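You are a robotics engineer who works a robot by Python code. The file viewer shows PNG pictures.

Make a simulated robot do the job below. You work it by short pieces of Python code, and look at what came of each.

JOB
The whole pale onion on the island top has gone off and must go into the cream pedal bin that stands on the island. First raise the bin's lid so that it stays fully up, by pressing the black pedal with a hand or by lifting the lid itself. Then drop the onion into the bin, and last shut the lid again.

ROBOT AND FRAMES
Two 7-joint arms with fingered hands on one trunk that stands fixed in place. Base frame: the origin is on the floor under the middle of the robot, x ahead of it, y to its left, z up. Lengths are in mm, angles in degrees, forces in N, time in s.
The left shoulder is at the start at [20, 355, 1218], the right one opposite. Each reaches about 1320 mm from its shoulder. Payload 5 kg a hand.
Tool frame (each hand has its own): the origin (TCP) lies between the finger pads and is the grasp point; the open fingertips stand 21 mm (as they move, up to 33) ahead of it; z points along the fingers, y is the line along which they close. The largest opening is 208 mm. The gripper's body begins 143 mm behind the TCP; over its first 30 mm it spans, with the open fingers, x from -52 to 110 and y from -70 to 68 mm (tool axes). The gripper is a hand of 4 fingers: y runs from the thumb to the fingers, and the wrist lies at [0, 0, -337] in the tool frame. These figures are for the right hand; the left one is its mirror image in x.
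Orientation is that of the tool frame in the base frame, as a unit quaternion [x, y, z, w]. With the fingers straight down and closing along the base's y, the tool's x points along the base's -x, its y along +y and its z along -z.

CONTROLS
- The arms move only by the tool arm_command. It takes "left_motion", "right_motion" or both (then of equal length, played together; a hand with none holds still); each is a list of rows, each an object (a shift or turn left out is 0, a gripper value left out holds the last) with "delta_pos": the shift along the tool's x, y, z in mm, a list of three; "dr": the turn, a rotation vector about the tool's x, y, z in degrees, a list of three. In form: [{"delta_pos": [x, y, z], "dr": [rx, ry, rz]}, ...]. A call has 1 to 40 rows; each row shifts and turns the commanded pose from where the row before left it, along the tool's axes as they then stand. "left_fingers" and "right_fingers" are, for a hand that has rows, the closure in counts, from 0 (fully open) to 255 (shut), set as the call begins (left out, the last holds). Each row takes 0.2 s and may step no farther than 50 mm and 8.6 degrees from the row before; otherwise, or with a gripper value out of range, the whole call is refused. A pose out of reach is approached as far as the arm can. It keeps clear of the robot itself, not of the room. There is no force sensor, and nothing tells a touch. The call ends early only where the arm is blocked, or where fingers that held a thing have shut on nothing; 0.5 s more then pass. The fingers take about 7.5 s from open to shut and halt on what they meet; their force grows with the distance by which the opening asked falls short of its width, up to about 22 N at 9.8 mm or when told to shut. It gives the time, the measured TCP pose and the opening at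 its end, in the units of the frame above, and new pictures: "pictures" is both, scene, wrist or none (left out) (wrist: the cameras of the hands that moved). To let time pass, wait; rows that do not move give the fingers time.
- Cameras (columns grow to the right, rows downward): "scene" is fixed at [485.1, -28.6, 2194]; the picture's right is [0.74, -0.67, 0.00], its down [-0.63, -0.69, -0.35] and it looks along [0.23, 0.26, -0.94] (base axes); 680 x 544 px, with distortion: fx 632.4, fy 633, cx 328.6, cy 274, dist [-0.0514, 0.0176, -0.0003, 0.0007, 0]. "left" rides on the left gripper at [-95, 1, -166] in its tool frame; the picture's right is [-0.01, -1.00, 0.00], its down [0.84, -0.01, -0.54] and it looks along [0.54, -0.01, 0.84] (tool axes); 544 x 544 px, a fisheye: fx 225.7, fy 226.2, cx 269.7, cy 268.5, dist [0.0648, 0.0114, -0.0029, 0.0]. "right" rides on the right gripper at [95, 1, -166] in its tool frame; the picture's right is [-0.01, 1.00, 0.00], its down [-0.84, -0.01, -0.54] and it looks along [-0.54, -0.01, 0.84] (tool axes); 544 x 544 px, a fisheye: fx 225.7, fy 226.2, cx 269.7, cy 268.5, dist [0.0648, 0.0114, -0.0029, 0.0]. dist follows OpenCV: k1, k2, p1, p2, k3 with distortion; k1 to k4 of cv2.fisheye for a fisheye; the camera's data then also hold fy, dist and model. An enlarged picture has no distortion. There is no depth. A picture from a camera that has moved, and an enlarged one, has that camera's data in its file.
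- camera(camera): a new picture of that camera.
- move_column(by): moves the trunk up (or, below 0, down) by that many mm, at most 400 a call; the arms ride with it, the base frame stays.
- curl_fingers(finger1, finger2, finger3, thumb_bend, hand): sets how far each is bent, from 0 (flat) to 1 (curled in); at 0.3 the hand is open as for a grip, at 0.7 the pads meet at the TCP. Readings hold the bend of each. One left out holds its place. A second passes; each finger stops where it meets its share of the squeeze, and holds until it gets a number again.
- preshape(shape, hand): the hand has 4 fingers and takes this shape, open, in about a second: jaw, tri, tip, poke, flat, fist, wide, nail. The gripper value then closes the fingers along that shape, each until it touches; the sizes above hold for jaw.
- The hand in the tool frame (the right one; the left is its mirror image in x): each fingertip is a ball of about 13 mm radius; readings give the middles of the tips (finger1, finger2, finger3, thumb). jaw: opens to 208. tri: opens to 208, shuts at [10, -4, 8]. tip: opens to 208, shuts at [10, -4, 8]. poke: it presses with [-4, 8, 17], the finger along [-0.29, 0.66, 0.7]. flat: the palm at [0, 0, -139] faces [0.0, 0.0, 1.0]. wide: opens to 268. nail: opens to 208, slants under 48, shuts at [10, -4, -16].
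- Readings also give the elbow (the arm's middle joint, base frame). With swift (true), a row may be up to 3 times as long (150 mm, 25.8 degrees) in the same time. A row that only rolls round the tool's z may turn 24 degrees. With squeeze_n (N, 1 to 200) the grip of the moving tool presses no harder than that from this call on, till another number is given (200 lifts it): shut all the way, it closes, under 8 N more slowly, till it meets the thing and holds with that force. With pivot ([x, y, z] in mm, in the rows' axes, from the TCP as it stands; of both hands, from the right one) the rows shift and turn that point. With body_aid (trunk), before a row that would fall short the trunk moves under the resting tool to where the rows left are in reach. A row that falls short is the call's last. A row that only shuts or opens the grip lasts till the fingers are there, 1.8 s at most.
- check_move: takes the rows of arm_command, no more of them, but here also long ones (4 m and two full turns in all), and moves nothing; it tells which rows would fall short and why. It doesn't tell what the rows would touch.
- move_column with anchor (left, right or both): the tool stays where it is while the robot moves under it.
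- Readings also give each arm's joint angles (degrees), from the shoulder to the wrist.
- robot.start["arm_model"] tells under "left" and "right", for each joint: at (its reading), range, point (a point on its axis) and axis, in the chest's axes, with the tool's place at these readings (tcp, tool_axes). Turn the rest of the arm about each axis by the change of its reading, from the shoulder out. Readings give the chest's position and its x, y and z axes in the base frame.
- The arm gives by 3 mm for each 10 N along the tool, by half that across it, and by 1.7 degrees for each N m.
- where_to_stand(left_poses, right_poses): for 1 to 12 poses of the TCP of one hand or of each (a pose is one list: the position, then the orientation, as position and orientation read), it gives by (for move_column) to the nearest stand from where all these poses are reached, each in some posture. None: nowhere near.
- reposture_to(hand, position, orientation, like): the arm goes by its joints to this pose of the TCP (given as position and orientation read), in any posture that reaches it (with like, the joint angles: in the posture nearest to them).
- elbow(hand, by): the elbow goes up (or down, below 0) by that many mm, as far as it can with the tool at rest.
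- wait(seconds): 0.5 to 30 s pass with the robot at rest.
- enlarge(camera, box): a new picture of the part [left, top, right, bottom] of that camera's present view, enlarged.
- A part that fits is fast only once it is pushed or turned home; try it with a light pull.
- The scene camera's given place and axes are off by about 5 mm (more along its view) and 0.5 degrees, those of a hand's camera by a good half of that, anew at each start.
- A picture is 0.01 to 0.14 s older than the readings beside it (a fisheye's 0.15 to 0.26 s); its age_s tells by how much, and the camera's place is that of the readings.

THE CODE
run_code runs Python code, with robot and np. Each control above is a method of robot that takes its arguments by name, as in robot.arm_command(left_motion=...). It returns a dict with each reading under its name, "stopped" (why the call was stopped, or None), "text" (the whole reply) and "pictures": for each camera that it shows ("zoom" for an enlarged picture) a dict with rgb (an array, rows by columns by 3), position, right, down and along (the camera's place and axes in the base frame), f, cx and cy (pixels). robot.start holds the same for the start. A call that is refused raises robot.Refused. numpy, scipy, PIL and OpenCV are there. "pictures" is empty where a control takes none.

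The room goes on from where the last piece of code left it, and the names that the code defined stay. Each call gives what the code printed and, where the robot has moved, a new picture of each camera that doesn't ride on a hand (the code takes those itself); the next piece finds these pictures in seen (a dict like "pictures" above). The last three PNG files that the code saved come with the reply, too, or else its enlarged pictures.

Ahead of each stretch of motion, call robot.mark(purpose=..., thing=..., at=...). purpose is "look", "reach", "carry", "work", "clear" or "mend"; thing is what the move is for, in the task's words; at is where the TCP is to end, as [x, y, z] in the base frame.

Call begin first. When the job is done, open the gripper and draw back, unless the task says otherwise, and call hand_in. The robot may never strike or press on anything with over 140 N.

Request:
begin()

```text
The code runs in /workdir/runs/start0.
time: 0.0
left_position: [474.3, 317.6, 1570.7]
left_orientation: [-0.095, 0.995, -0.001, 0.001]
left_opening: 207.4
left_shape: jaw
left_bend: [0.3, 0.3, 0.3, 0.3]
left_fingertips: [[-29.0, 116.7, 7.9], [29.0, 117.2, 8.0], [28.7, -117.0, 7.7], [-28.9, -116.8, 8.1]]
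left_joint angles: [169.0, 25.4, -131.0, 74.2, -27.7, 115.2, -42.4]
left_elbow: [132.0, 549.4, 1676.1]
right_position: [448.7, -129.5, 1567.6]
right_orientation: [-0.095, 0.995, 0.001, 0.0]
right_opening: 208.1
right_shape: jaw
right_bend: [0.3, 0.3, 0.3, 0.3]
right_fingertips: [[28.7, 116.1, 9.1], [-28.4, 117.1, 8.3], [-28.8, -116.5, 8.7], [29.6, -117.2, 7.9]]
right_joint angles: [157.9, 17.0, -107.2, 71.2, -29.1, 115.2, 137.4]
right_elbow: [218.2, -467.8, 1674.9]
trunk travel left (down, up): [-596.0, 25.0]
chest position: [0.8, -0.8, 1218.8]
chest axes: [[1.0, 0.0, -0.0002], [0.0, 1.0, 0.0], [0.0002, 0.0, 1.0]]
at 0 s; pictures: scene
```

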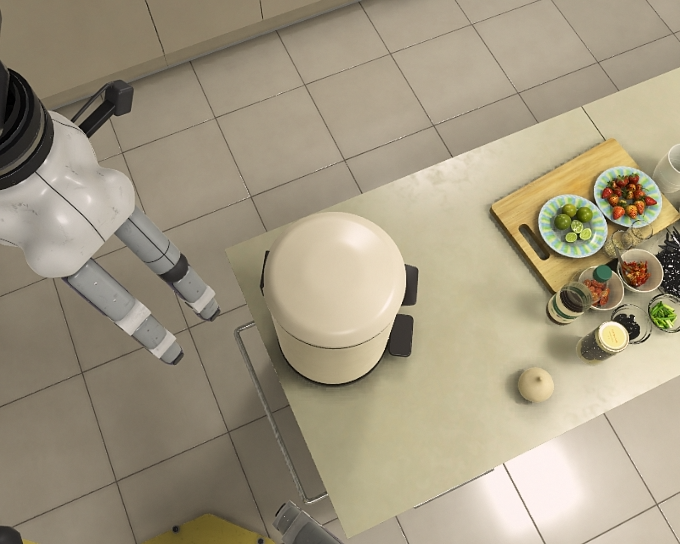

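```python
from PIL import Image
import json
print(robot.start.keys())
print({k:v for k,v in robot.start['pictures']['scene'].items() if k!='rgb'})
print(json.dumps(robot.start['arm_model'],default=str))
l=robot.camera(camera='left'); r=robot.camera(camera='right')
print(l['text'])
L0=l['pictures']['left'];R0=r['pictures']['right']
print({k:v for k,v in L0.items() if k!='rgb'})
print({k:v for k,v in R0.items() if k!='rgb'})
Image.fromarray(L0['rgb']).resize((1088,1088),Image.LANCZOS).save('l0.png');Image.fromarray(R0['rgb']).resize((1088,1088),Image.LANCZOS).save('r0.png')
z=robot.enlarge(camera='scene',box=[230,190,450,410]); Z0=z['pictures']['zoom']
print({k:v for k,v in Z0.items() if k!='rgb'},Z0['rgb'].shape)
Image.fromarray(Z0['rgb']).save('z0.png')
```

```text
dict_keys(['stopped', 'text', 'time', 'left_position', 'left_orientation', 'left_opening', 'left_shape', 'left_bend', 'left_fingertips', 'left_joint angles', 'left_elbow', 'right_position', 'right_orientation', 'right_opening', 'right_shape', 'right_bend', 'right_fingertips', 'right_joint angles', 'right_elbow', 'trunk travel left (down, up)', 'chest position', 'chest axes', 'pictures', 'arm_model'])
{'position': array([ 485.1,  -28.6, 2194. ]), 'right': array([ 0.7408, -0.6717,  0.    ]), 'down': array([-0.6295, -0.6943, -0.3489]), 'along': array([ 0.2344,  0.2585, -0.9372]), 'f': 632.4, 'cx': 328.6, 'cy': 274.0, 'fy': 633.0, 'dist': array([-0.0514,  0.0176, -0.0003,  0.0007,  0.    ]), 'model': 'radial', 'age_s': 0.106}
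{"left": {"at": [169.02, 25.38, -131.03, 74.19, -27.69, 115.16, -42.44], "range": [[-66.0, 170.0], [-23.0, 147.0], [-147.0, 147.0], [2.0, 144.0], [-164.0, 164.0], [-115.0, 115.0], [-172.0, 172.0]], "point": [[20.0, 268.6, 0.0], [20.0, 355.3, 0.0], [46.4, 420.9, 135.6], [134.0, 548.4, 459.1], [242.3, 489.5, 553.1], [474.7, 317.1, 689.6], [474.7, 317.1, 634.6]], "axis": [[0.0, -1.0, 0.0], [-0.9817, 0.0, 0.1906], [-0.1722, -0.4286, -0.8869], [0.6869, 0.5931, -0.4199], [-0.7263, 0.539, -0.4267], [0.5958, 0.8031, 0.0003], [-0.0015, 0.0008, 1.0]], "slides": [false, false, false, false, false, false, false], "tcp": [475.2, 316.8, 352.5], "tool_axes": [[-0.9817, -0.1907, -0.0013], [-0.1907, 0.9817, -0.0011], [0.0015, -0.0008, -1.0]]}, "right": {"at": [157.9, 16.99, -107.21, 71.17, -29.06, 115.16, 137.41], "range": [[-66.0, 170.0], [-23.0, 147.0], [-147.0, 147.0], [2.0, 144.0], [-164.0, 164.0], [-115.0, 115.0], [-172.0, 172.0]], "point": [[20.0, -268.6, 0.0], [20.0, -355.3, 0.0], [75.0, -400.0, 135.5], [217.5, -470.2, 457.0], [297.1, -375.5, 550.5], [449.0, -129.1, 686.5], [449.0, -129.1, 631.5]], "axis": [[0.0, -1.0, 0.0], [0.9265, 0.0, -0.3762], [0.3598, -0.2921, 0.8861], [-0.8525, 0.283, 0.4394], [0.4749, 0.7704, 0.4253], [-0.8512, 0.5248, -0.0001], [0.0002, 0.0001, -1.0]], "slides": [false, false, false, false, false, false, false], "tcp": [449.1, -129.0, 349.4], "tool_axes": [[-0.9819, -0.1897, -0.0002], [-0.1897, 0.9819, 0.0], [0.0002, 0.0001, -1.0]]}}
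taken
{'position': array([ 566.9,  336.2, 1736.2]), 'right': array([ 0.2072, -0.9783,  0.0023]), 'down': array([-0.825 , -0.1735,  0.5378]), 'along': array([-0.5257, -0.1133, -0.8431]), 'f': 225.7, 'cx': 269.7, 'cy': 268.5, 'fy': 226.2, 'dist': array([ 0.0648,  0.0114, -0.0029,  0.    ]), 'model': 'fisheye', 'age_s': 0.205}
{'position': array([ 356.5, -145. , 1732.2]), 'right': array([-0.1748,  0.9846, -0.0017]), 'down': array([0.8295, 0.1483, 0.5385]), 'along': array([ 0.5305,  0.0926, -0.8427]), 'f': 225.7, 'cx': 269.7, 'cy': 268.5, 'fy': 226.2, 'dist': array([ 0.0648,  0.0114, -0.0029,  0.    ]), 'model': 'fisheye', 'age_s': 0.237}
{'position': array([ 485.1,  -28.6, 2194. ]), 'right': array([ 0.7408, -0.6717,  0.    ]), 'down': array([-0.6295, -0.6943, -0.3489]), 'along': array([ 0.2344,  0.2585, -0.9372]), 'f': 1563.5, 'cx': 311.7, 'cy': 207.9, 'age_s': 0.106} (545, 680, 3)
at 0 s; pictures: l0.png, r0.png, z0.png
```

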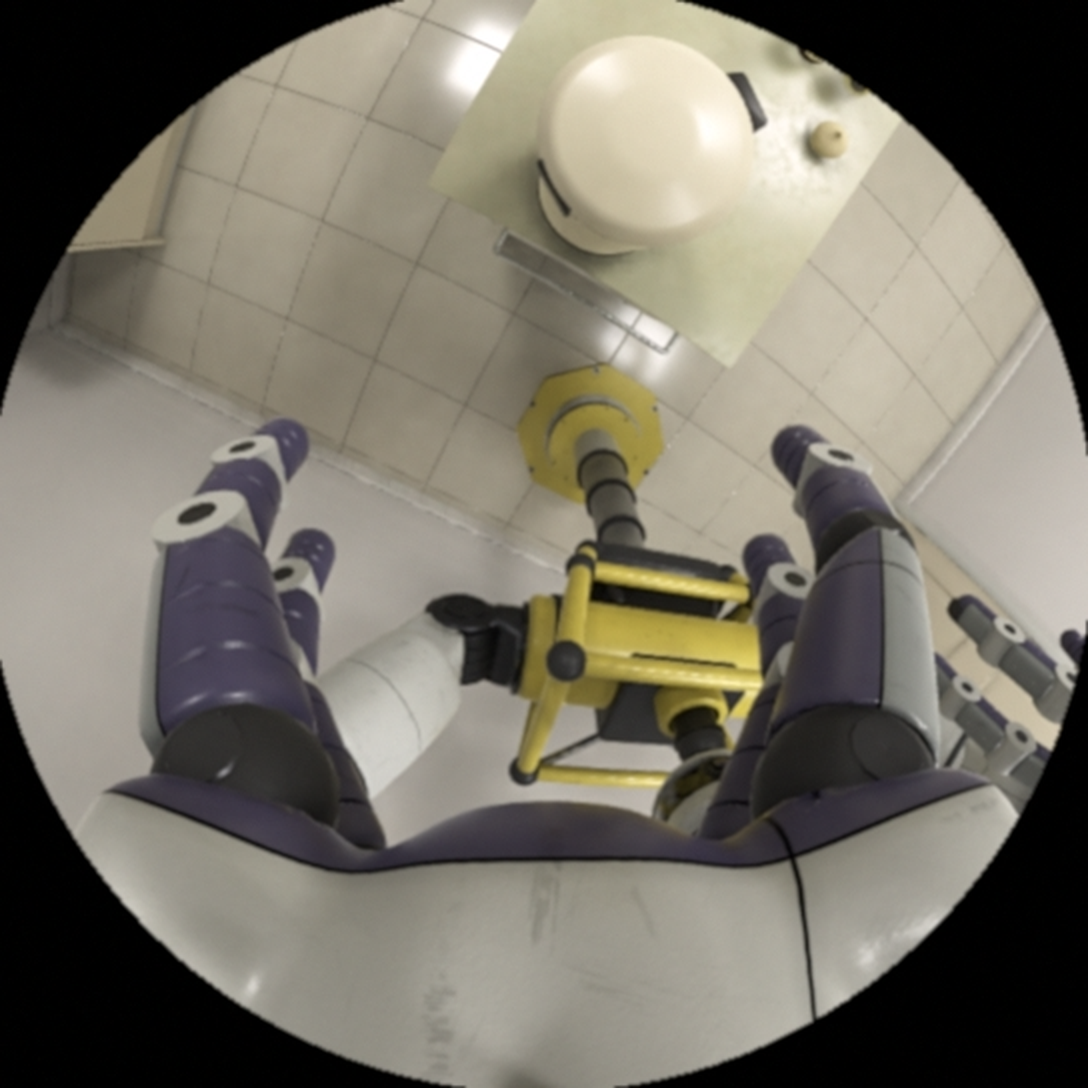

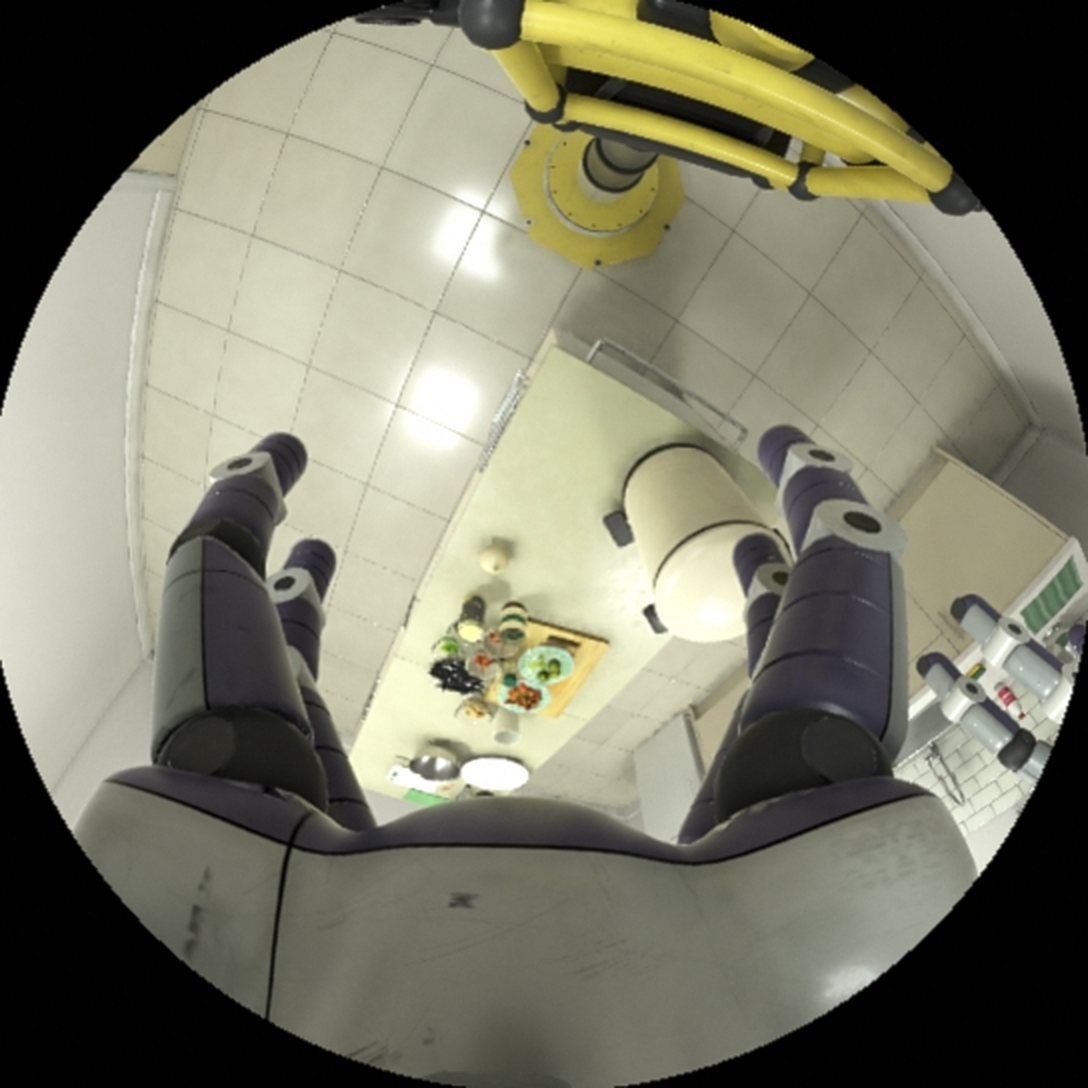

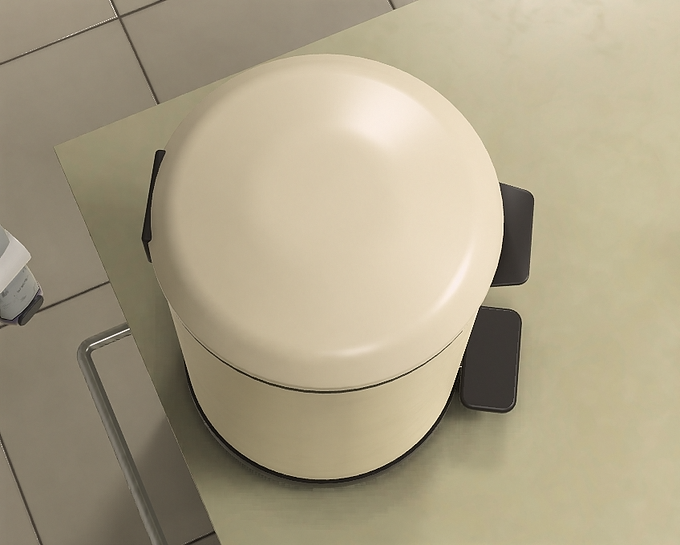

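```python
import cv2
from scipy.spatial.transform import Rotation as Rot, Slerp
S0=robot.start['pictures']['scene']
def ray(c,u,v):
    K=np.array([[c['f'],0,c['cx']],[0,c.get('fy',c['f']),c['cy']],[0,0,1.]])
    p=np.array([[[u,v]]],float)
    m=c.get('model')
    if m=='fisheye': x,y=cv2.fisheye.undistortPoints(p,K,np.array(c['dist'],float))[0,0]
    elif m=='radial': x,y=cv2.undistortPoints(p,K,np.array(c['dist'],float))[0,0]
    else: x,y=(u-c['cx'])/c['f'],(v-c['cy'])/c['f']
    d=x*c['right']+y*c['down']+c['along']
    return np.array(c['position'],float),d/np.linalg.norm(d)
def proj(c,P):
    P=np.atleast_2d(np.array(P,float))-c['position']
    Q=np.stack([P@c['right'],P@c['down'],P@c['along']],1)
    K=np.array([[c['f'],0,c['cx']],[0,c.get('fy',c['f']),c['cy']],[0,0,1.]])
    m=c.get('model')
    if m=='fisheye': return cv2.fisheye.projectPoints(Q[None],np.zeros(3),np.zeros(3),K,np.array(c['dist'],float))[0][0]
    if m=='radial': return cv2.projectPoints(Q,np.zeros(3),np.zeros(3),K,np.array(c['dist'],float))[0][:,0]
    return Q[:,:2]/Q[:,2:]*c['f']+[c['cx'],c['cy']]
def tri(*obs):
    A=np.zeros((3,3));b=np.zeros(3);rs=[ray(*o) for o in obs]
    for o,d in rs:
        M=np.eye(3)-np.outer(d,d);A+=M;b+=M@o
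    P=np.linalg.solve(A,b)
    return P.round(1),[round(float(np.linalg.norm(np.cross(P-o,d))),1) for o,d in rs]
def atz(c,u,v,z):
    o,d=ray(c,u,v);return (o+d*(z-o[2])/d[2]).round(1)
def zoom(cam,box,name,s=1):
    Z=robot.enlarge(camera=cam,box=box)['pictures']['zoom']
    im=Image.fromarray(Z['rgb'])
    if s!=1: im=im.resize((im.width*s,im.height*s),Image.LANCZOS)
    im.save(name);return Z
ZL=zoom('left',[255,5,395,145],'zl.png',2)
ZR=zoom('right',[285,210,405,330],'zr.png',2)
ZS=zoom('scene',[350,250,470,370],'zs.png',2)
print(ZL['rgb'].shape,ZR['rgb'].shape,ZS['rgb'].shape)
print('corner near',tri((S0,347,538),(L0,731/2,366/2),(R0,553/2,346/2)))
print('corner left',tri((S0,225,250),(L0,429/2,185/2)))
print('onion',tri((S0,535.5,384.5),(L0,828/2,140/2),(R0,494/2,559/2)))
```

```text
(544, 544, 3) (544, 544, 3) (545, 680, 3)
corner near (array([484.8, -95.7, 812.3]), [11.0, 5.8, 5.3])
corner left (array([700.7, 580.7, 769.4]), [4.8, 4.8])
onion (array([ 993.2, -141.9,  837.9]), [8.4, 5.1, 7.2])
at 0 s; pictures: zl.png, zr.png, zs.png
```

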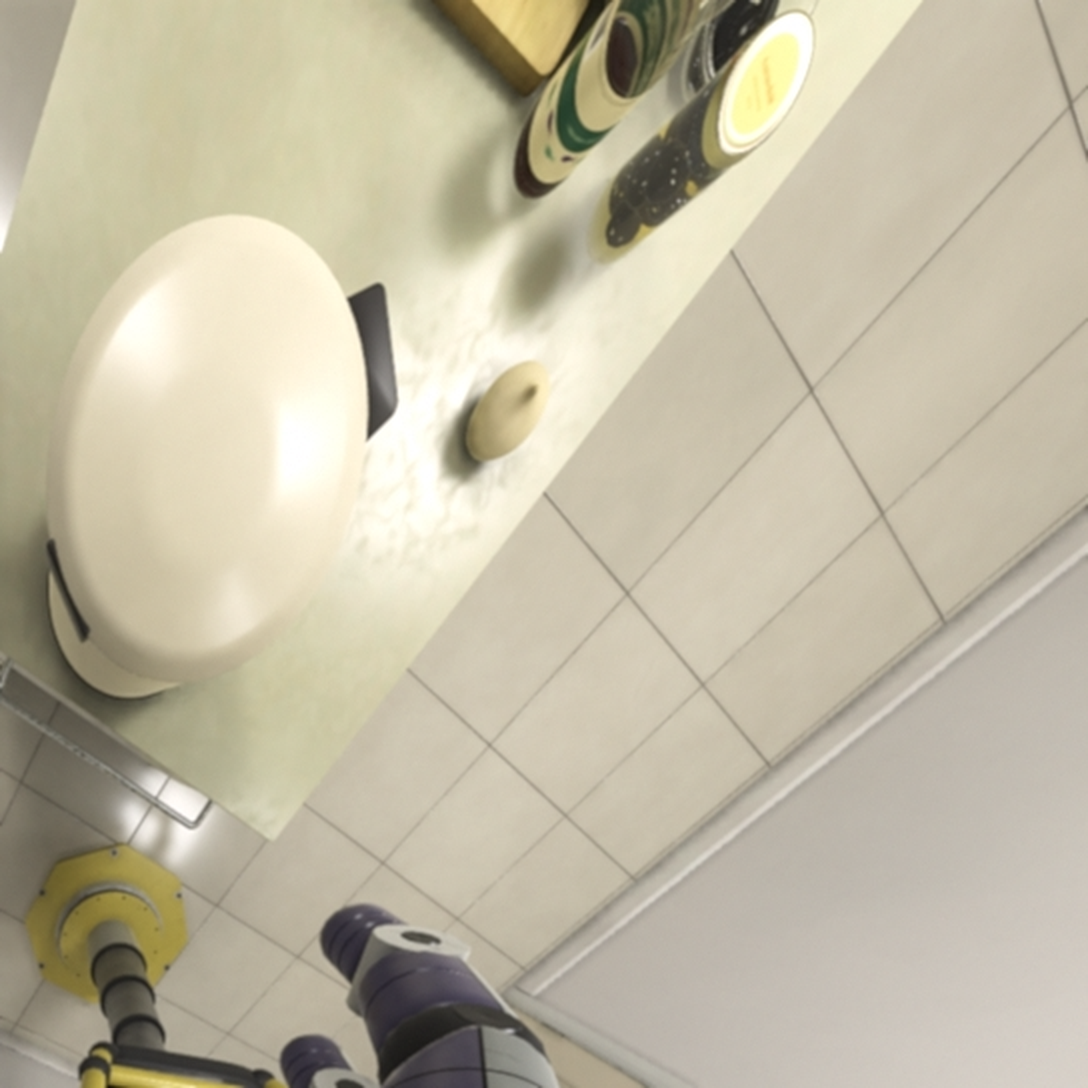

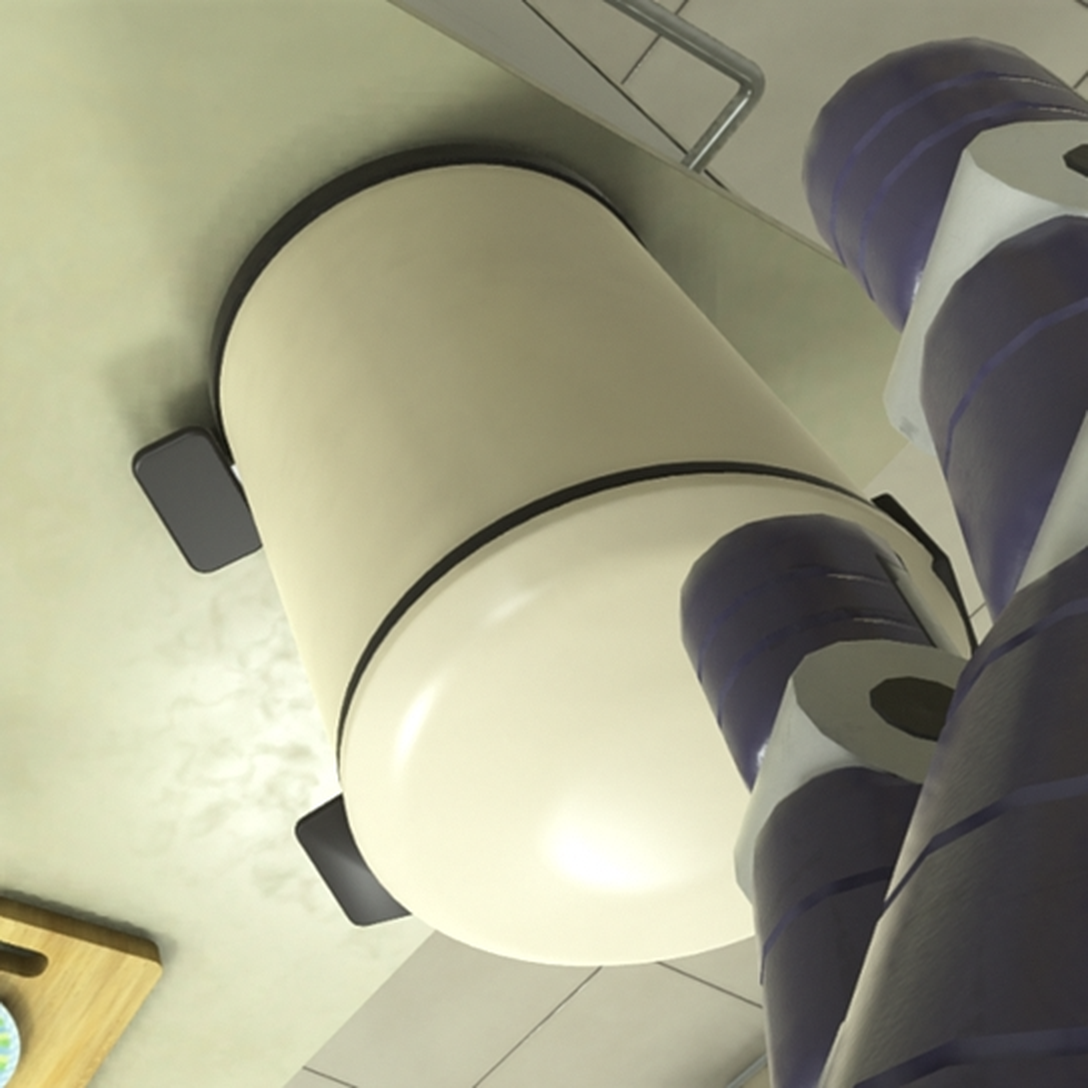

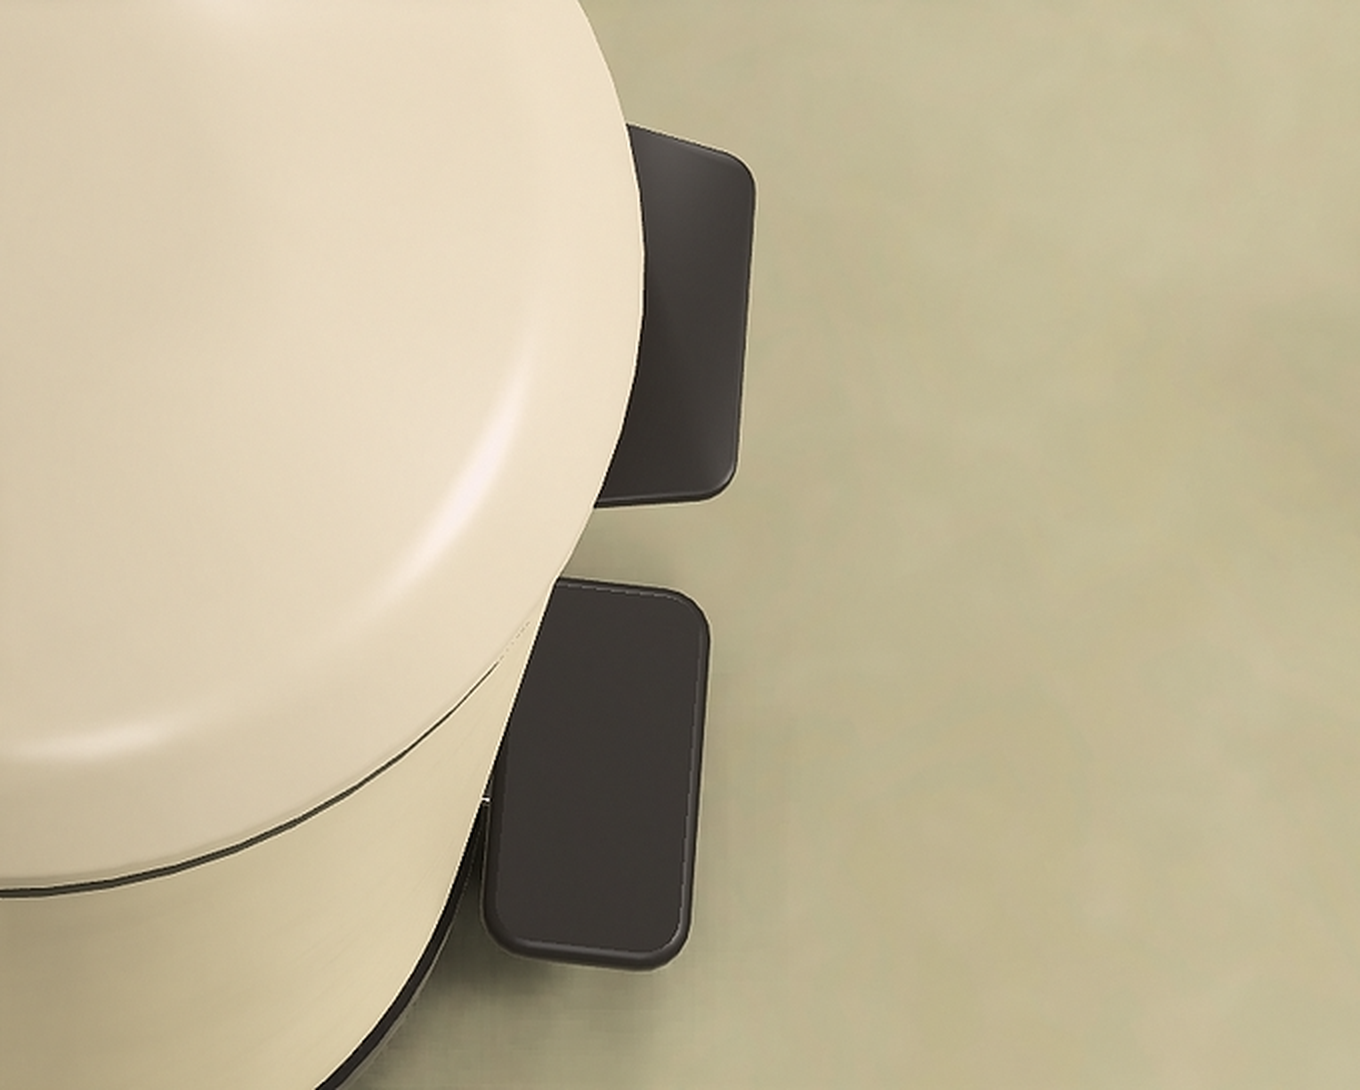

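```python
print('tab far',tri((ZS,376,84),(ZR,178.5,462),(ZL,190.5,142)))
print('tab near',tri((ZS,365,245),(ZR,148,413),(ZL,198.5,202.5)))
print('ped far',tri((ZS,351,300),(ZR,98.5,285)))
print('ped near',tri((ZS,341,479),(ZR,67,229)))
print('ped in near',tri((ZS,245,470),(ZR,101.5,214.5)))
ZS2=zoom('scene',[480,270,660,430],'zs2.png',2)
ZR2=zoom('right',[210,255,310,355],'zr2.png',2)
ZR3=zoom('right',[230,100,390,240],'zr3.png',2)
```

```text
tab far (array([ 870. ,  159.2, 1168.2]), [6.1, 4.9, 3.8])
tab near (array([ 822.2,  116.4, 1167. ]), [6.8, 4.0, 4.3])
ped far (array([884.6, 136.3, 881.7]), [3.7, 3.7])
ped near (array([817.6,  79.2, 885.7]), [1.6, 1.6])
ped in near (array([785.8, 109.3, 898. ]), [3.4, 3.4])
at 0 s; pictures: zs2.png, zr2.png, zr3.png
```

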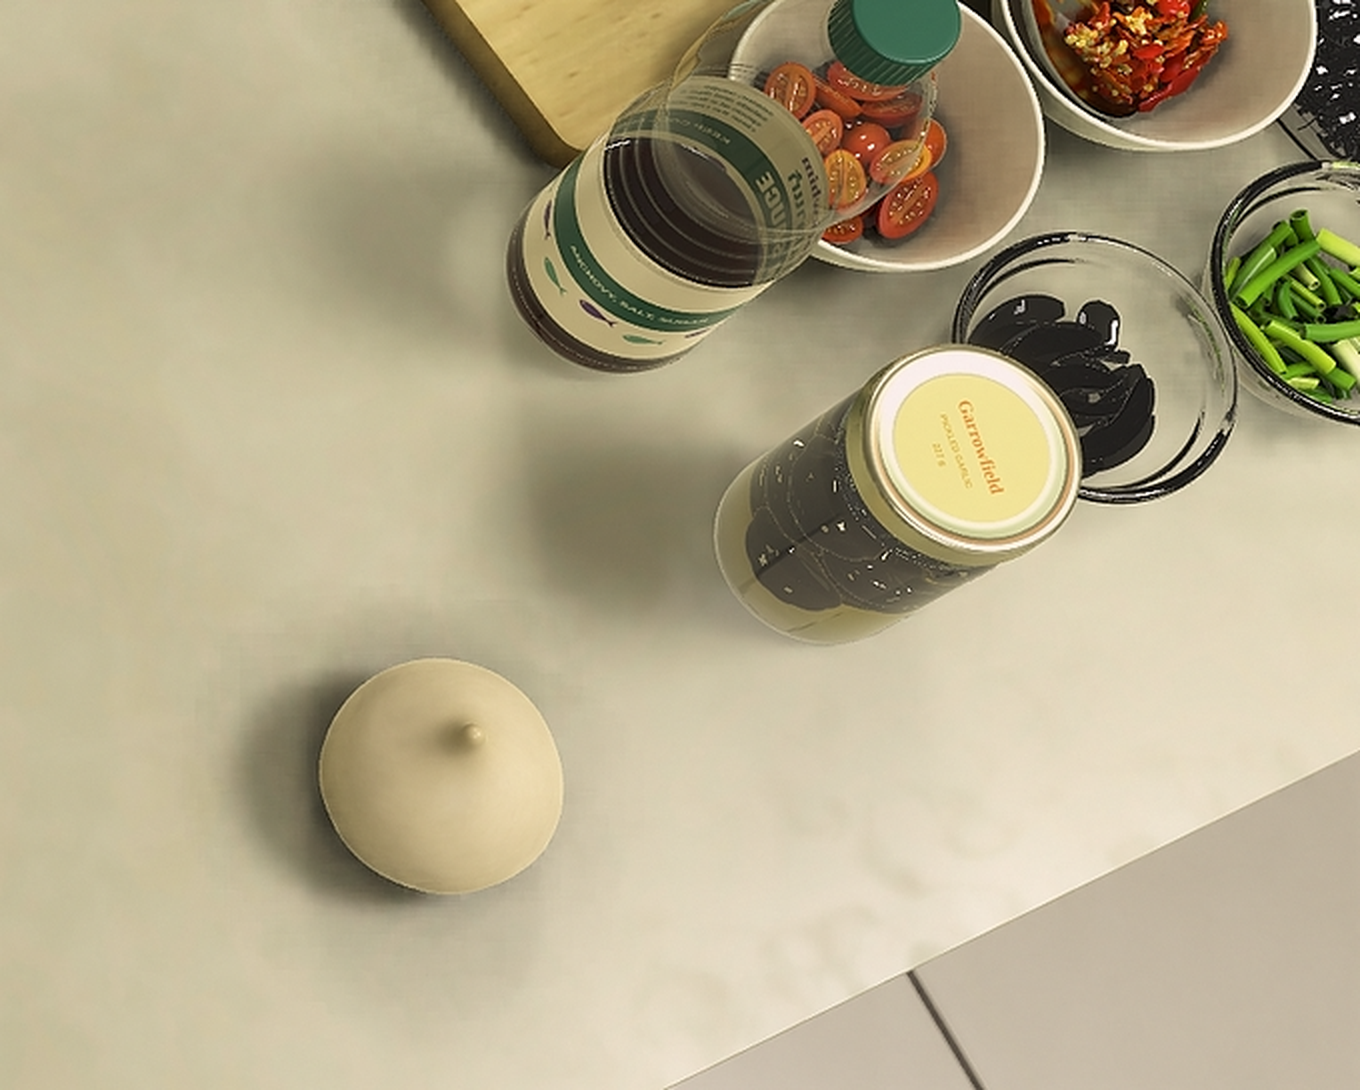

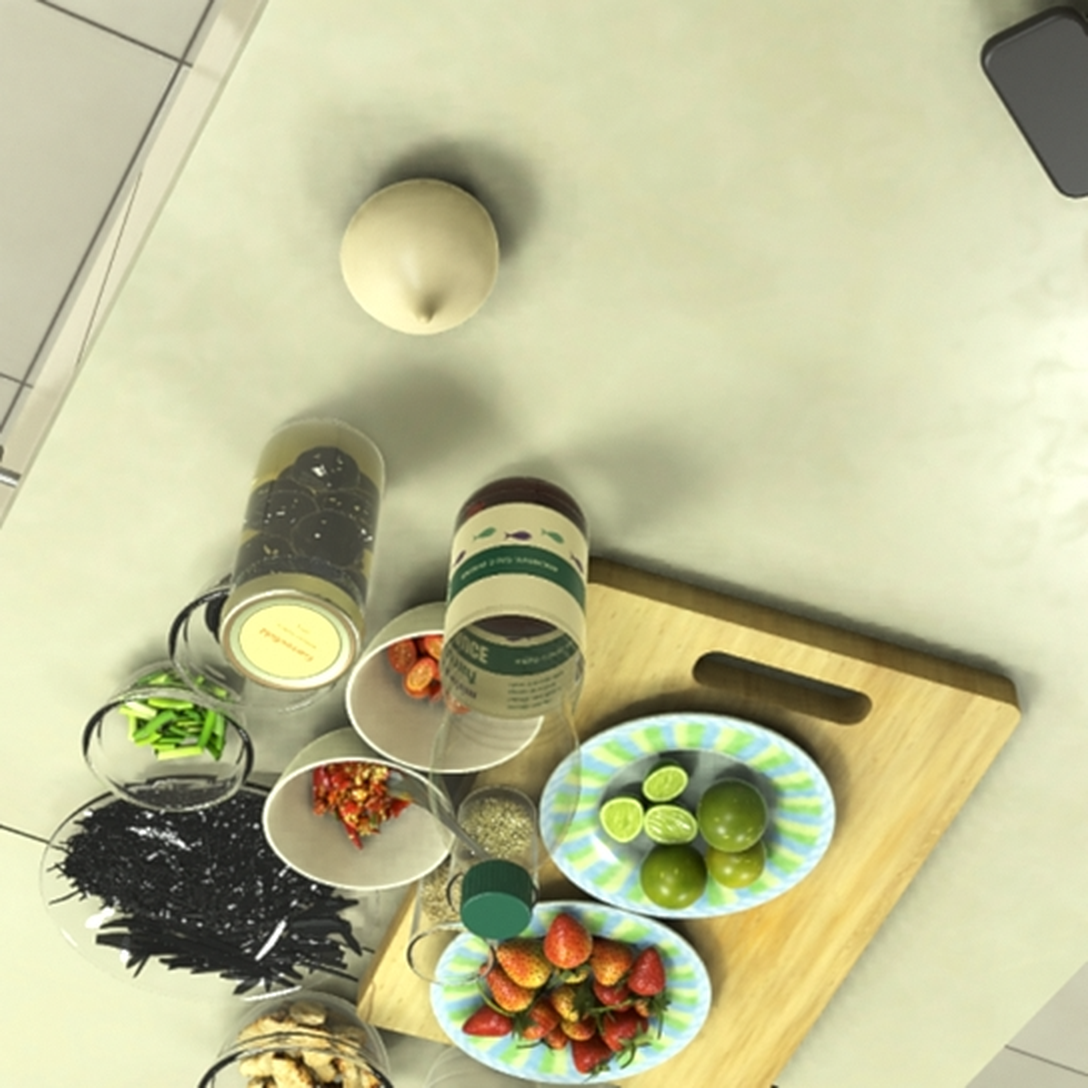

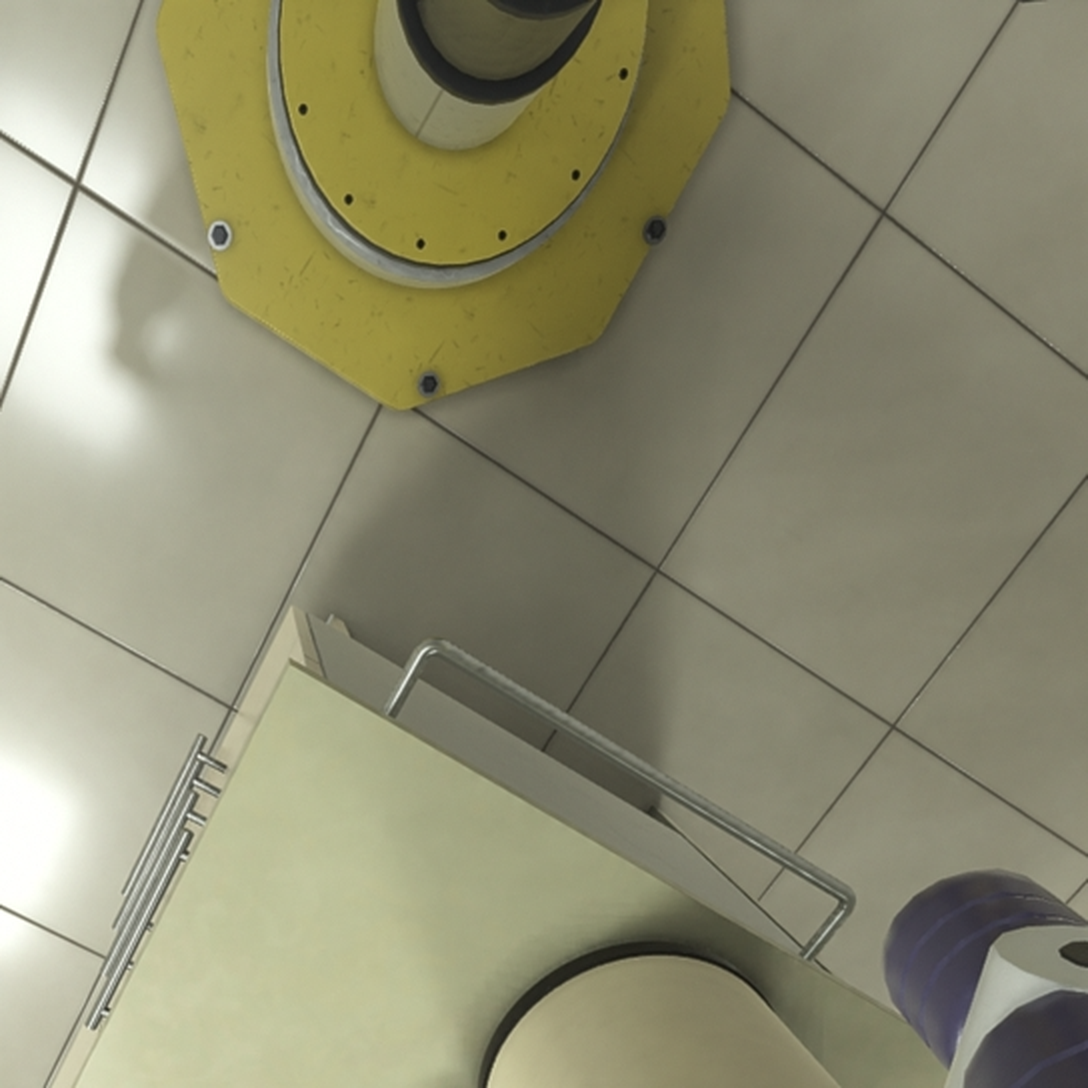

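```python
ZS3=zoom('scene',[100,300,405,544],'zs3.png',2)
ZL3=zoom('left',[200,70,390,230],'zl3.png',2)
Image.fromarray(S0['rgb']).resize((1360,1088),Image.LANCZOS).save('s0.png')
```

```text
at 0 s; pictures: zs3.png, zl3.png, s0.png
```

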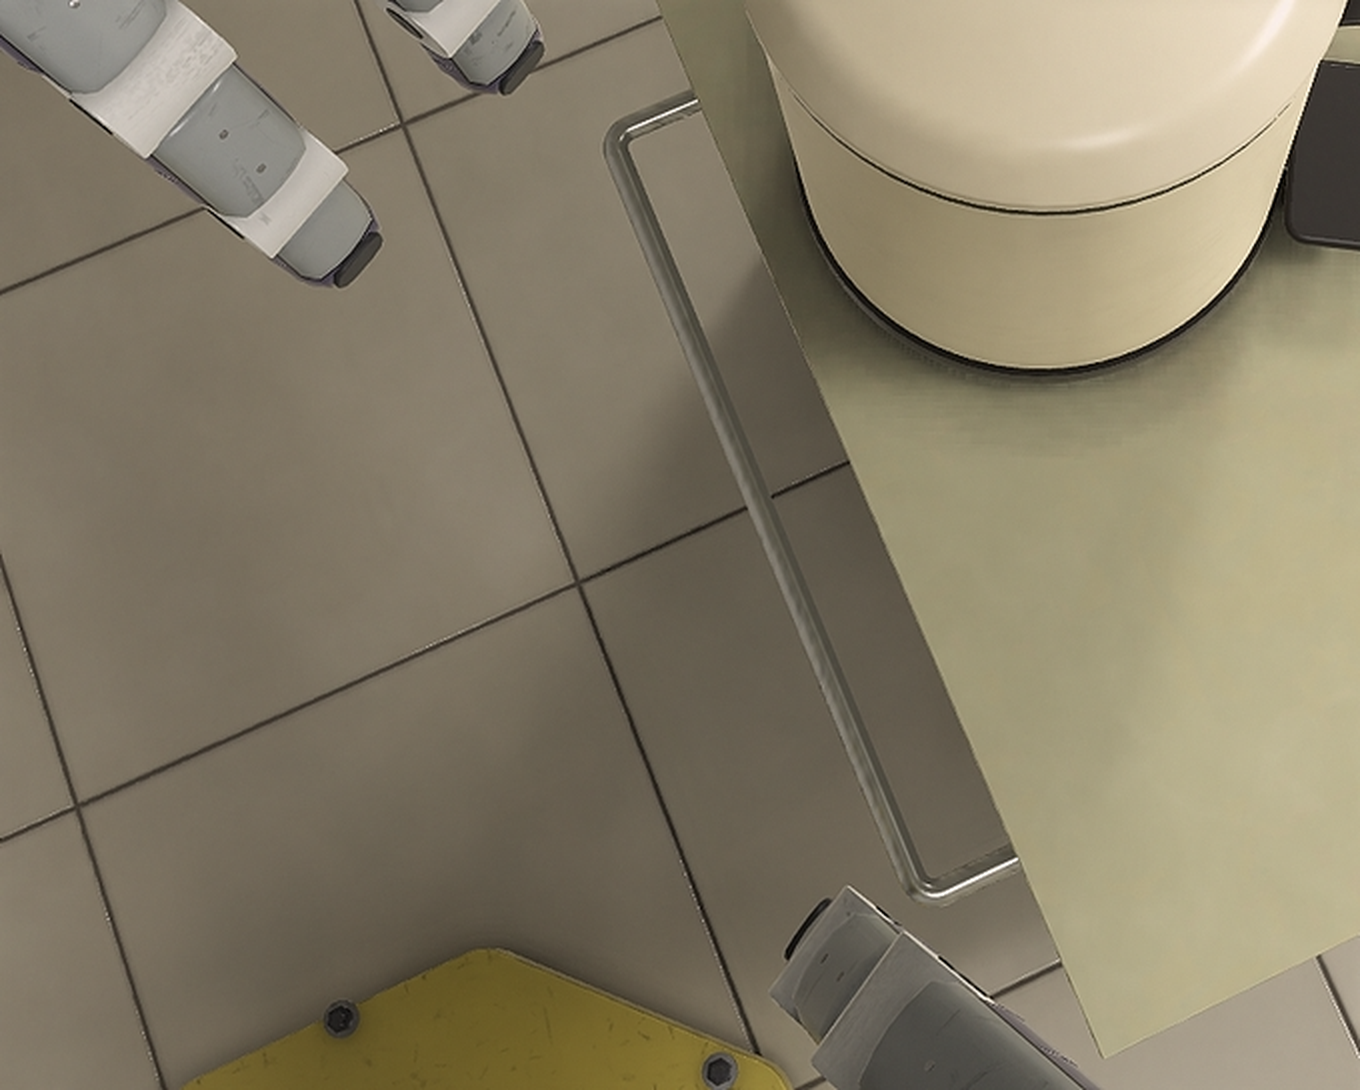

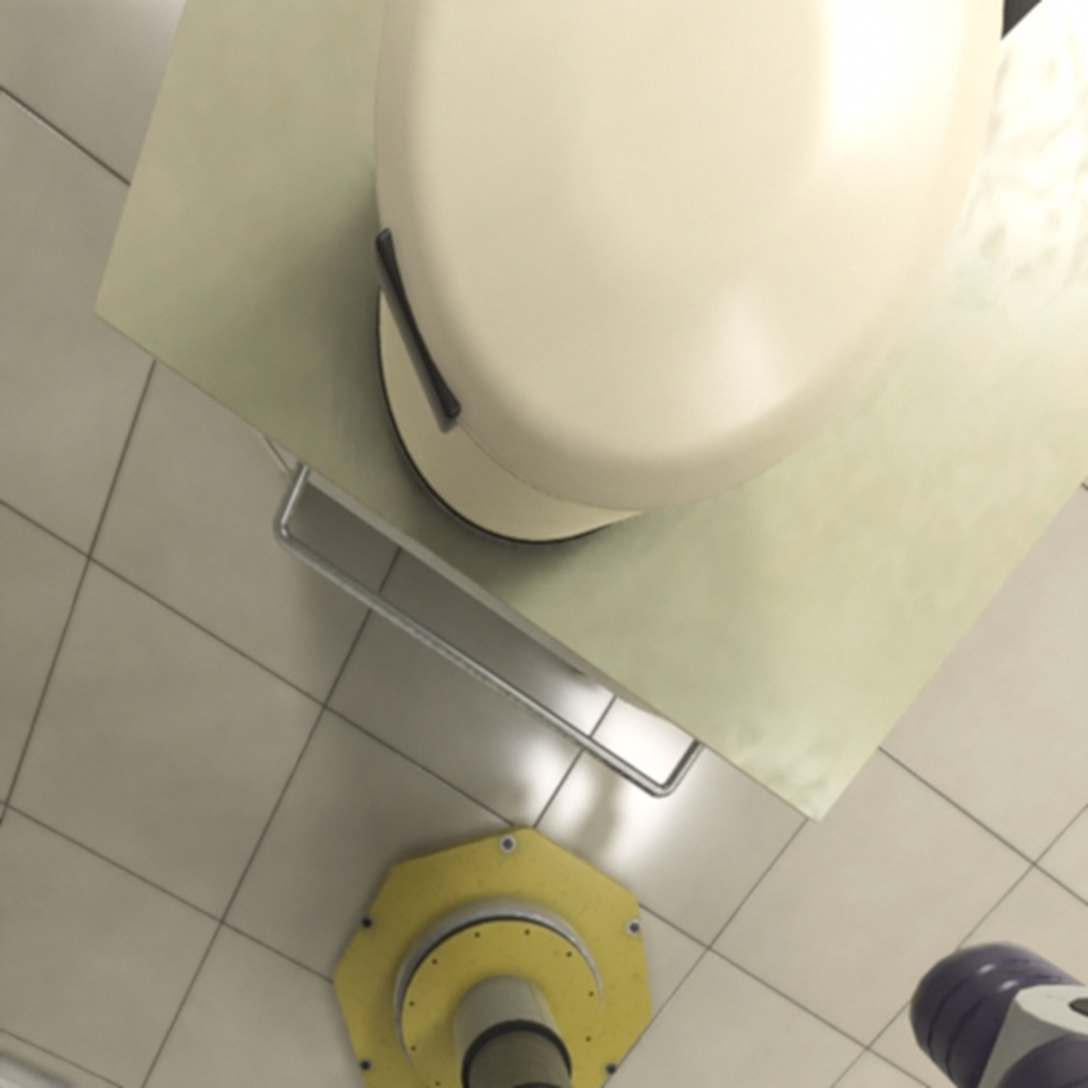

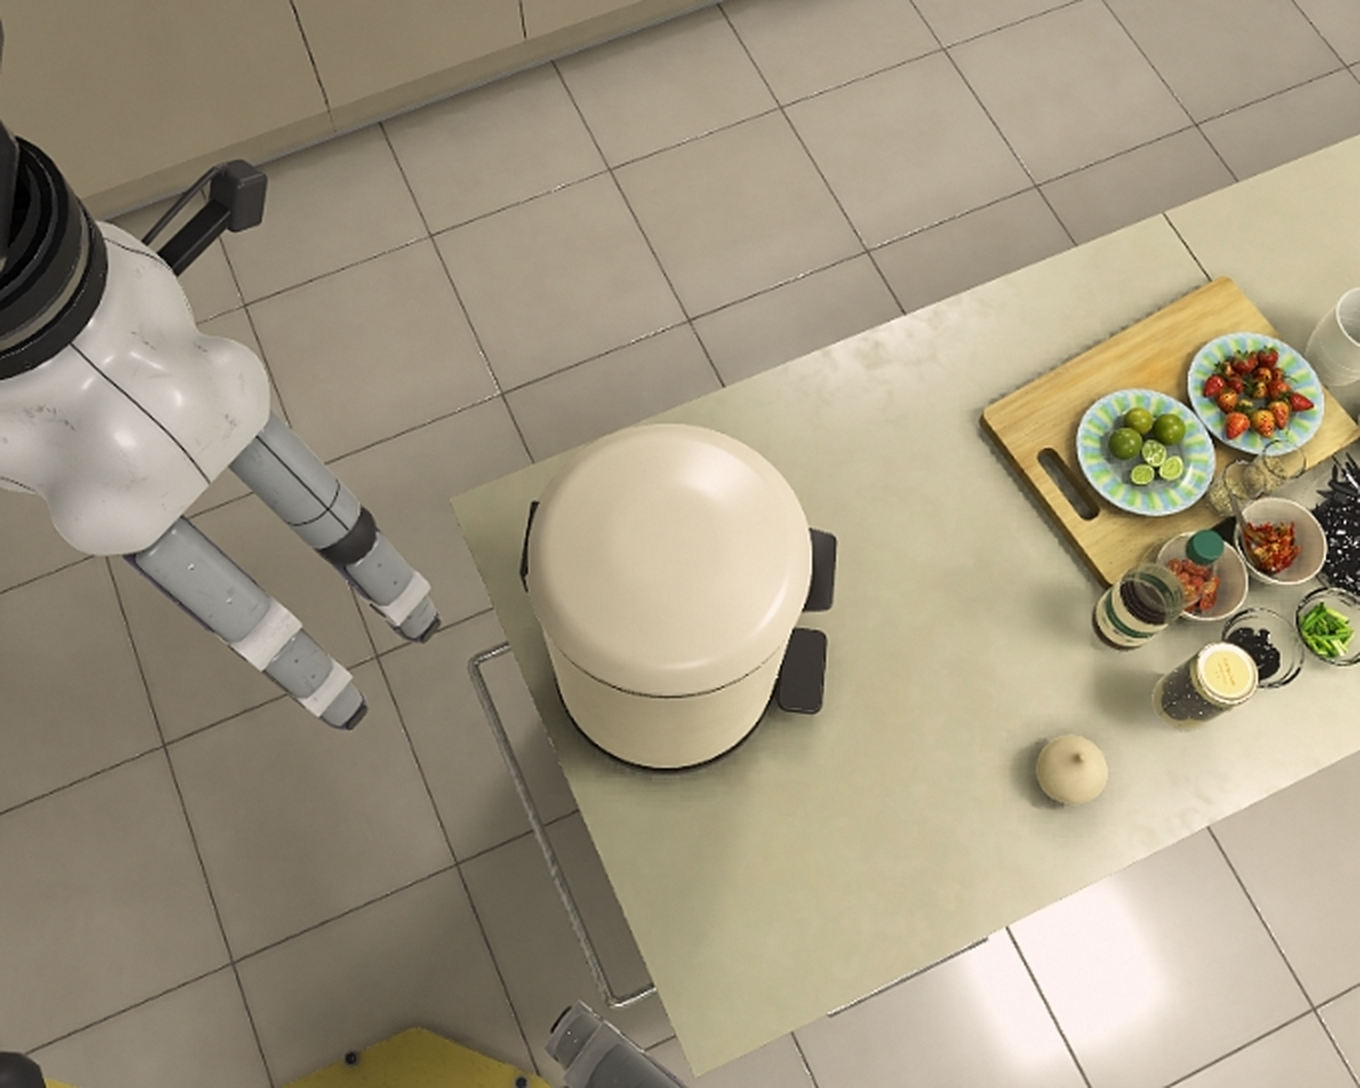

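```python
from scipy.optimize import least_squares
obs={
 'tileA':[('s',ZS3,579,582),('r',ZR3,657,570),('l',ZL3,327,707)],
 'tileB':[('s',ZS3,403,124),('r',ZR3,893,726),('l',ZL3,90,556)],
 'tileC':[('s',ZS3,78,805),('r',ZR3,884,214),('l',ZL3,222,922)],
 'tileD':[('r',ZR3,77,184),('l',ZL3,710,947)],
 'bolt1':[('s',ZS3,720,1071),('r',ZR3,429,383),('l',ZL3,508,844)],
 'bolt2':[('s',ZS3,340,1019),('r',ZR3,656,229),('l',ZL3,367,922)],
 'bolt3':[('r',ZR3,219,234),('l',ZL3,634,927)],
 'cornerN':[('s',ZS3,1105,1058),('r',ZR3,290,661),('l',ZL3,819,822)],
 'cornerL':[('s',Z0,54*2,147*2),('l',ZL3,94,311)],
 'railN':[('s',ZS3,925,893),('r',ZR3,432,646),('l',ZL3,662,791)],
 'railL':[('s',ZS3,617,135),('r',ZR3,849,897),('l',ZL3,281,533)],
 'tabF':[('s',ZS,748,165),('r',ZR,357,924),('l',ZL,382,284)],
 'tabN':[('s',ZS,729,489),('r',ZR,296,826),('l',ZL,397,405)],
 'pedF':[('s',ZS,698,603),('r',ZR,197,569)],
 'pedN':[('s',ZS,678,950),('r',ZR,135,462)],
 'pedI':[('s',ZS,496,935),('r',ZR,200,432)],
 'oniontip':[('s',ZS2,474,733),('r',ZR2,428,318),('l',ZL,533,391)],
 'onion':[('s',ZS2,441,776),('r',ZR2,420,256),('l',ZL,508,411)],
 'jar':[('s',ZS2,972,449),('r',ZR2,289,640),('l',ZL,766,82)],
 'bottle':[('s',S0,1207,544),('r',ZR2,496,914)],
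 'board':[('s',S0,984,411),('r',ZR2,1020,708)],
 'hingeF':[('s',Z0,161*2,151*2),('l',ZL3,385,233)],
 'hingeN':[('s',Z0,146*2,238*2),('l',ZL3,454,412),('r',ZR,940,563)],
}
def corr(c,p):
    R=Rot.from_rotvec(np.radians(p[3:6])).as_matrix()
    d=dict(c);d['position']=c['position']+p[:3]
    for k in('right','down','along'): d[k]=R@c[k]
    return d
names=list(obs)
X0=np.array([tri(*[(c,u/2-.25,v/2-.25) for _,c,u,v in obs[n]])[0] for n in names])
def res(x):
    cp={'s':x[:6],'r':x[6:12],'l':x[12:18]};X=x[18:].reshape(-1,3);out=[]
    out+=list(cp['s']/[5,5,8,.5,.5,.5])+list(cp['r']/[3,3,3,.3,.3,.3])+list(cp['l']/[3,3,3,.3,.3,.3])
    for n,P in zip(names,X):
        for k,c,u,v in obs[n]:
            o,d=ray(corr(c,cp[k]),u/2-.25,v/2-.25);e=(P-o)/np.linalg.norm(P-o)
            out+=list((e-d)/0.001)
        if n.startswith('tile'): out.append(P[2]/1.)
    out.append((X[names.index('cornerN')][2]-X[names.index('cornerL')][2])/1)
    out.append((X[names.index('tabN')][2]-X[names.index('tabF')][2])/1)
    out.append((X[names.index('pedN')][2]-X[names.index('pedF')][2])/1)
    out.append((X[names.index('hingeN')][2]-X[names.index('hingeF')][2])/1)
    return np.array(out)
sol=least_squares(res,np.r_[np.zeros(18),X0.ravel()],loss='soft_l1')
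print(sol.x[:18].reshape(3,6).round(2),sol.cost,np.abs(sol.fun).max())
PT=dict(zip(names,sol.x[18:].reshape(-1,3)))
for n in names: print(n,PT[n].round(1))
CP={'s':sol.x[:6],'r':sol.x[6:12],'l':sol.x[12:18]}
```

```text
[[ 2.29 -1.69 -0.95  0.23 -0.34  0.25]
 [-2.9   1.29  1.65  0.11 -0.02  0.24]
 [ 1.49 -0.63 -1.44 -0.11  0.04 -0.11]] 13.988863388621837 1.4662131366404152
tileA [4.102e+02 3.877e+02 1.000e-01]
tileB [ 5.335e+02  7.706e+02 -1.000e-01]
tileC [ 28.9 512.2  -0. ]
tileD [ 165.5 -375.8   -0. ]
bolt1 [273.6  47.7  45.4]
bolt2 [ 93.8 256.2  42.4]
bolt3 [ 182.8 -212.6   40.3]
cornerN [484.1 -94.1 815.3]
cornerL [698.  569.7 815.3]
railN [469.   19.6 697.6]
railL [600.8 430.8 695.3]
tabF [ 870.3  161.9 1171.6]
tabN [ 822.8  119.4 1171. ]
pedF [899.8 148.  855.1]
pedN [835.1  91.9 855.2]
pedI [803.4 120.5 866.4]
oniontip [ 992.1 -130.5  893.1]
onion [ 993.8 -137.7  846. ]
jar [1149.9 -170.9  947.5]
bottle [1168.7  -63.2 1072.2]
board [1246.6  222.7  831.3]
hingeF [ 697.1  359.1 1176.1]
hingeN [ 647.  316. 1176.]
at 0 s; pictures: none, as the robot has not moved
```

```python
def C(k,c): return corr(c,CP[k])
def fitcirc(pts,x0):
    def f(p):
        o=[]
        for k,c,u,v in pts:
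            oo,d=ray(C(k,c),u/2-.25,v/2-.25);P=oo+d*(p[2]-oo[2])/d[2]
            o.append(np.hypot(P[0]-p[0],P[1]-p[1])-p[3])
        return o
    s=least_squares(f,x0);return s.x.round(1),s.fun.round(1)
rim=[('s',ZS3,1040,213),('s',ZS3,900,181),('s',ZS3,810,113),('s',ZS3,1200,173),('s',ZS3,1280,112),('r',ZR,700,467),('r',ZR,560,497),('r',ZR,450,562),('r',ZR,370,650),('r',ZR,341,740),('r',ZR,820,482),('l',ZL3,560,497),('l',ZL3,490,452)]
print('rim',fitcirc(rim,[750,250,1170,115]))
base=[('s',ZS3,1040,369),('s',ZS3,900,322),('s',ZS3,830,245),('s',ZS3,1180,322),('s',ZS3,1250,240),('r',ZR,470,165),('r',ZR,350,197),('r',ZR,260,277),('r',ZR,221,380),('r',ZR,580,189),('l',ZL3,530,540),('l',ZL3,420,470),('l',ZL3,380,340)]
print('base',fitcirc(base,[750,250,830,115]))
for k,c,a,b in [('s',ZS2,(319,776),(564,790)),('r',ZR2,(341,256),(499,256))]:
    o,d1=ray(C(k,c),a[0]/2,a[1]/2);o,d2=ray(C(k,c),b[0]/2,b[1]/2)
    print(np.linalg.norm(d1-d2)*np.linalg.norm(PT['onion']-o))
for n,(u,v,z) in dict(tabout1=(756,190,1171),tabout2=(738,465,1171),tabinF=(627,124,1171),tabinN=(595,503,1171),lidfront=(642,320,1180),ped1=(710,635,857),ped2=(690,920,857),ped3=(570,955,860),ped4=(610,580,860),ped5=(485,890,864)).items():
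    print(n,atz(C('s',ZS),u/2,v/2,z))
ZS4=zoom('scene',[370,305,440,365],'zs4.png',2)
ZR4=zoom('right',[295,248,327,280],'zr4.png',2)
ZR5=zoom('right',[312,292,344,324],'zr5.png',2)
```

```text
rim (array([ 750.8,  246.8, 1161.6,  122.9]), array([-0.1,  0.5,  0. , -0.5, -0.1, -0.2,  0.2, -0.3,  0.6,  0.1, -0.4,
        0.2,  0.1]))
base (array([752. , 247.8, 844.8, 121.1]), array([ 1.3, -0.7, -1.2, -0.2, -1.4, -0.7,  0.2, -0. ,  0.9, -0.4,  1.3,
        0.3,  0.5]))
73.97942174052923
73.57767394319053
tabout1 [ 868.5  157.7 1171. ]
tabout2 [ 826.9  120.7 1171. ]
tabinF [ 859.6  183.9 1171. ]
tabinN [ 801.7  133.3 1171. ]
lidfront [ 830.7  151.8 1180. ]
ped1 [895.5 140.8 857. ]
ped2 [842.2  93.6 857. ]
ped3 [814.2 106.3 860. ]
ped4 [886.3 166.5 860. ]
ped5 [809.2 130.7 864. ]
at 0 s; pictures: zs4.png, zr4.png, zr5.png
```

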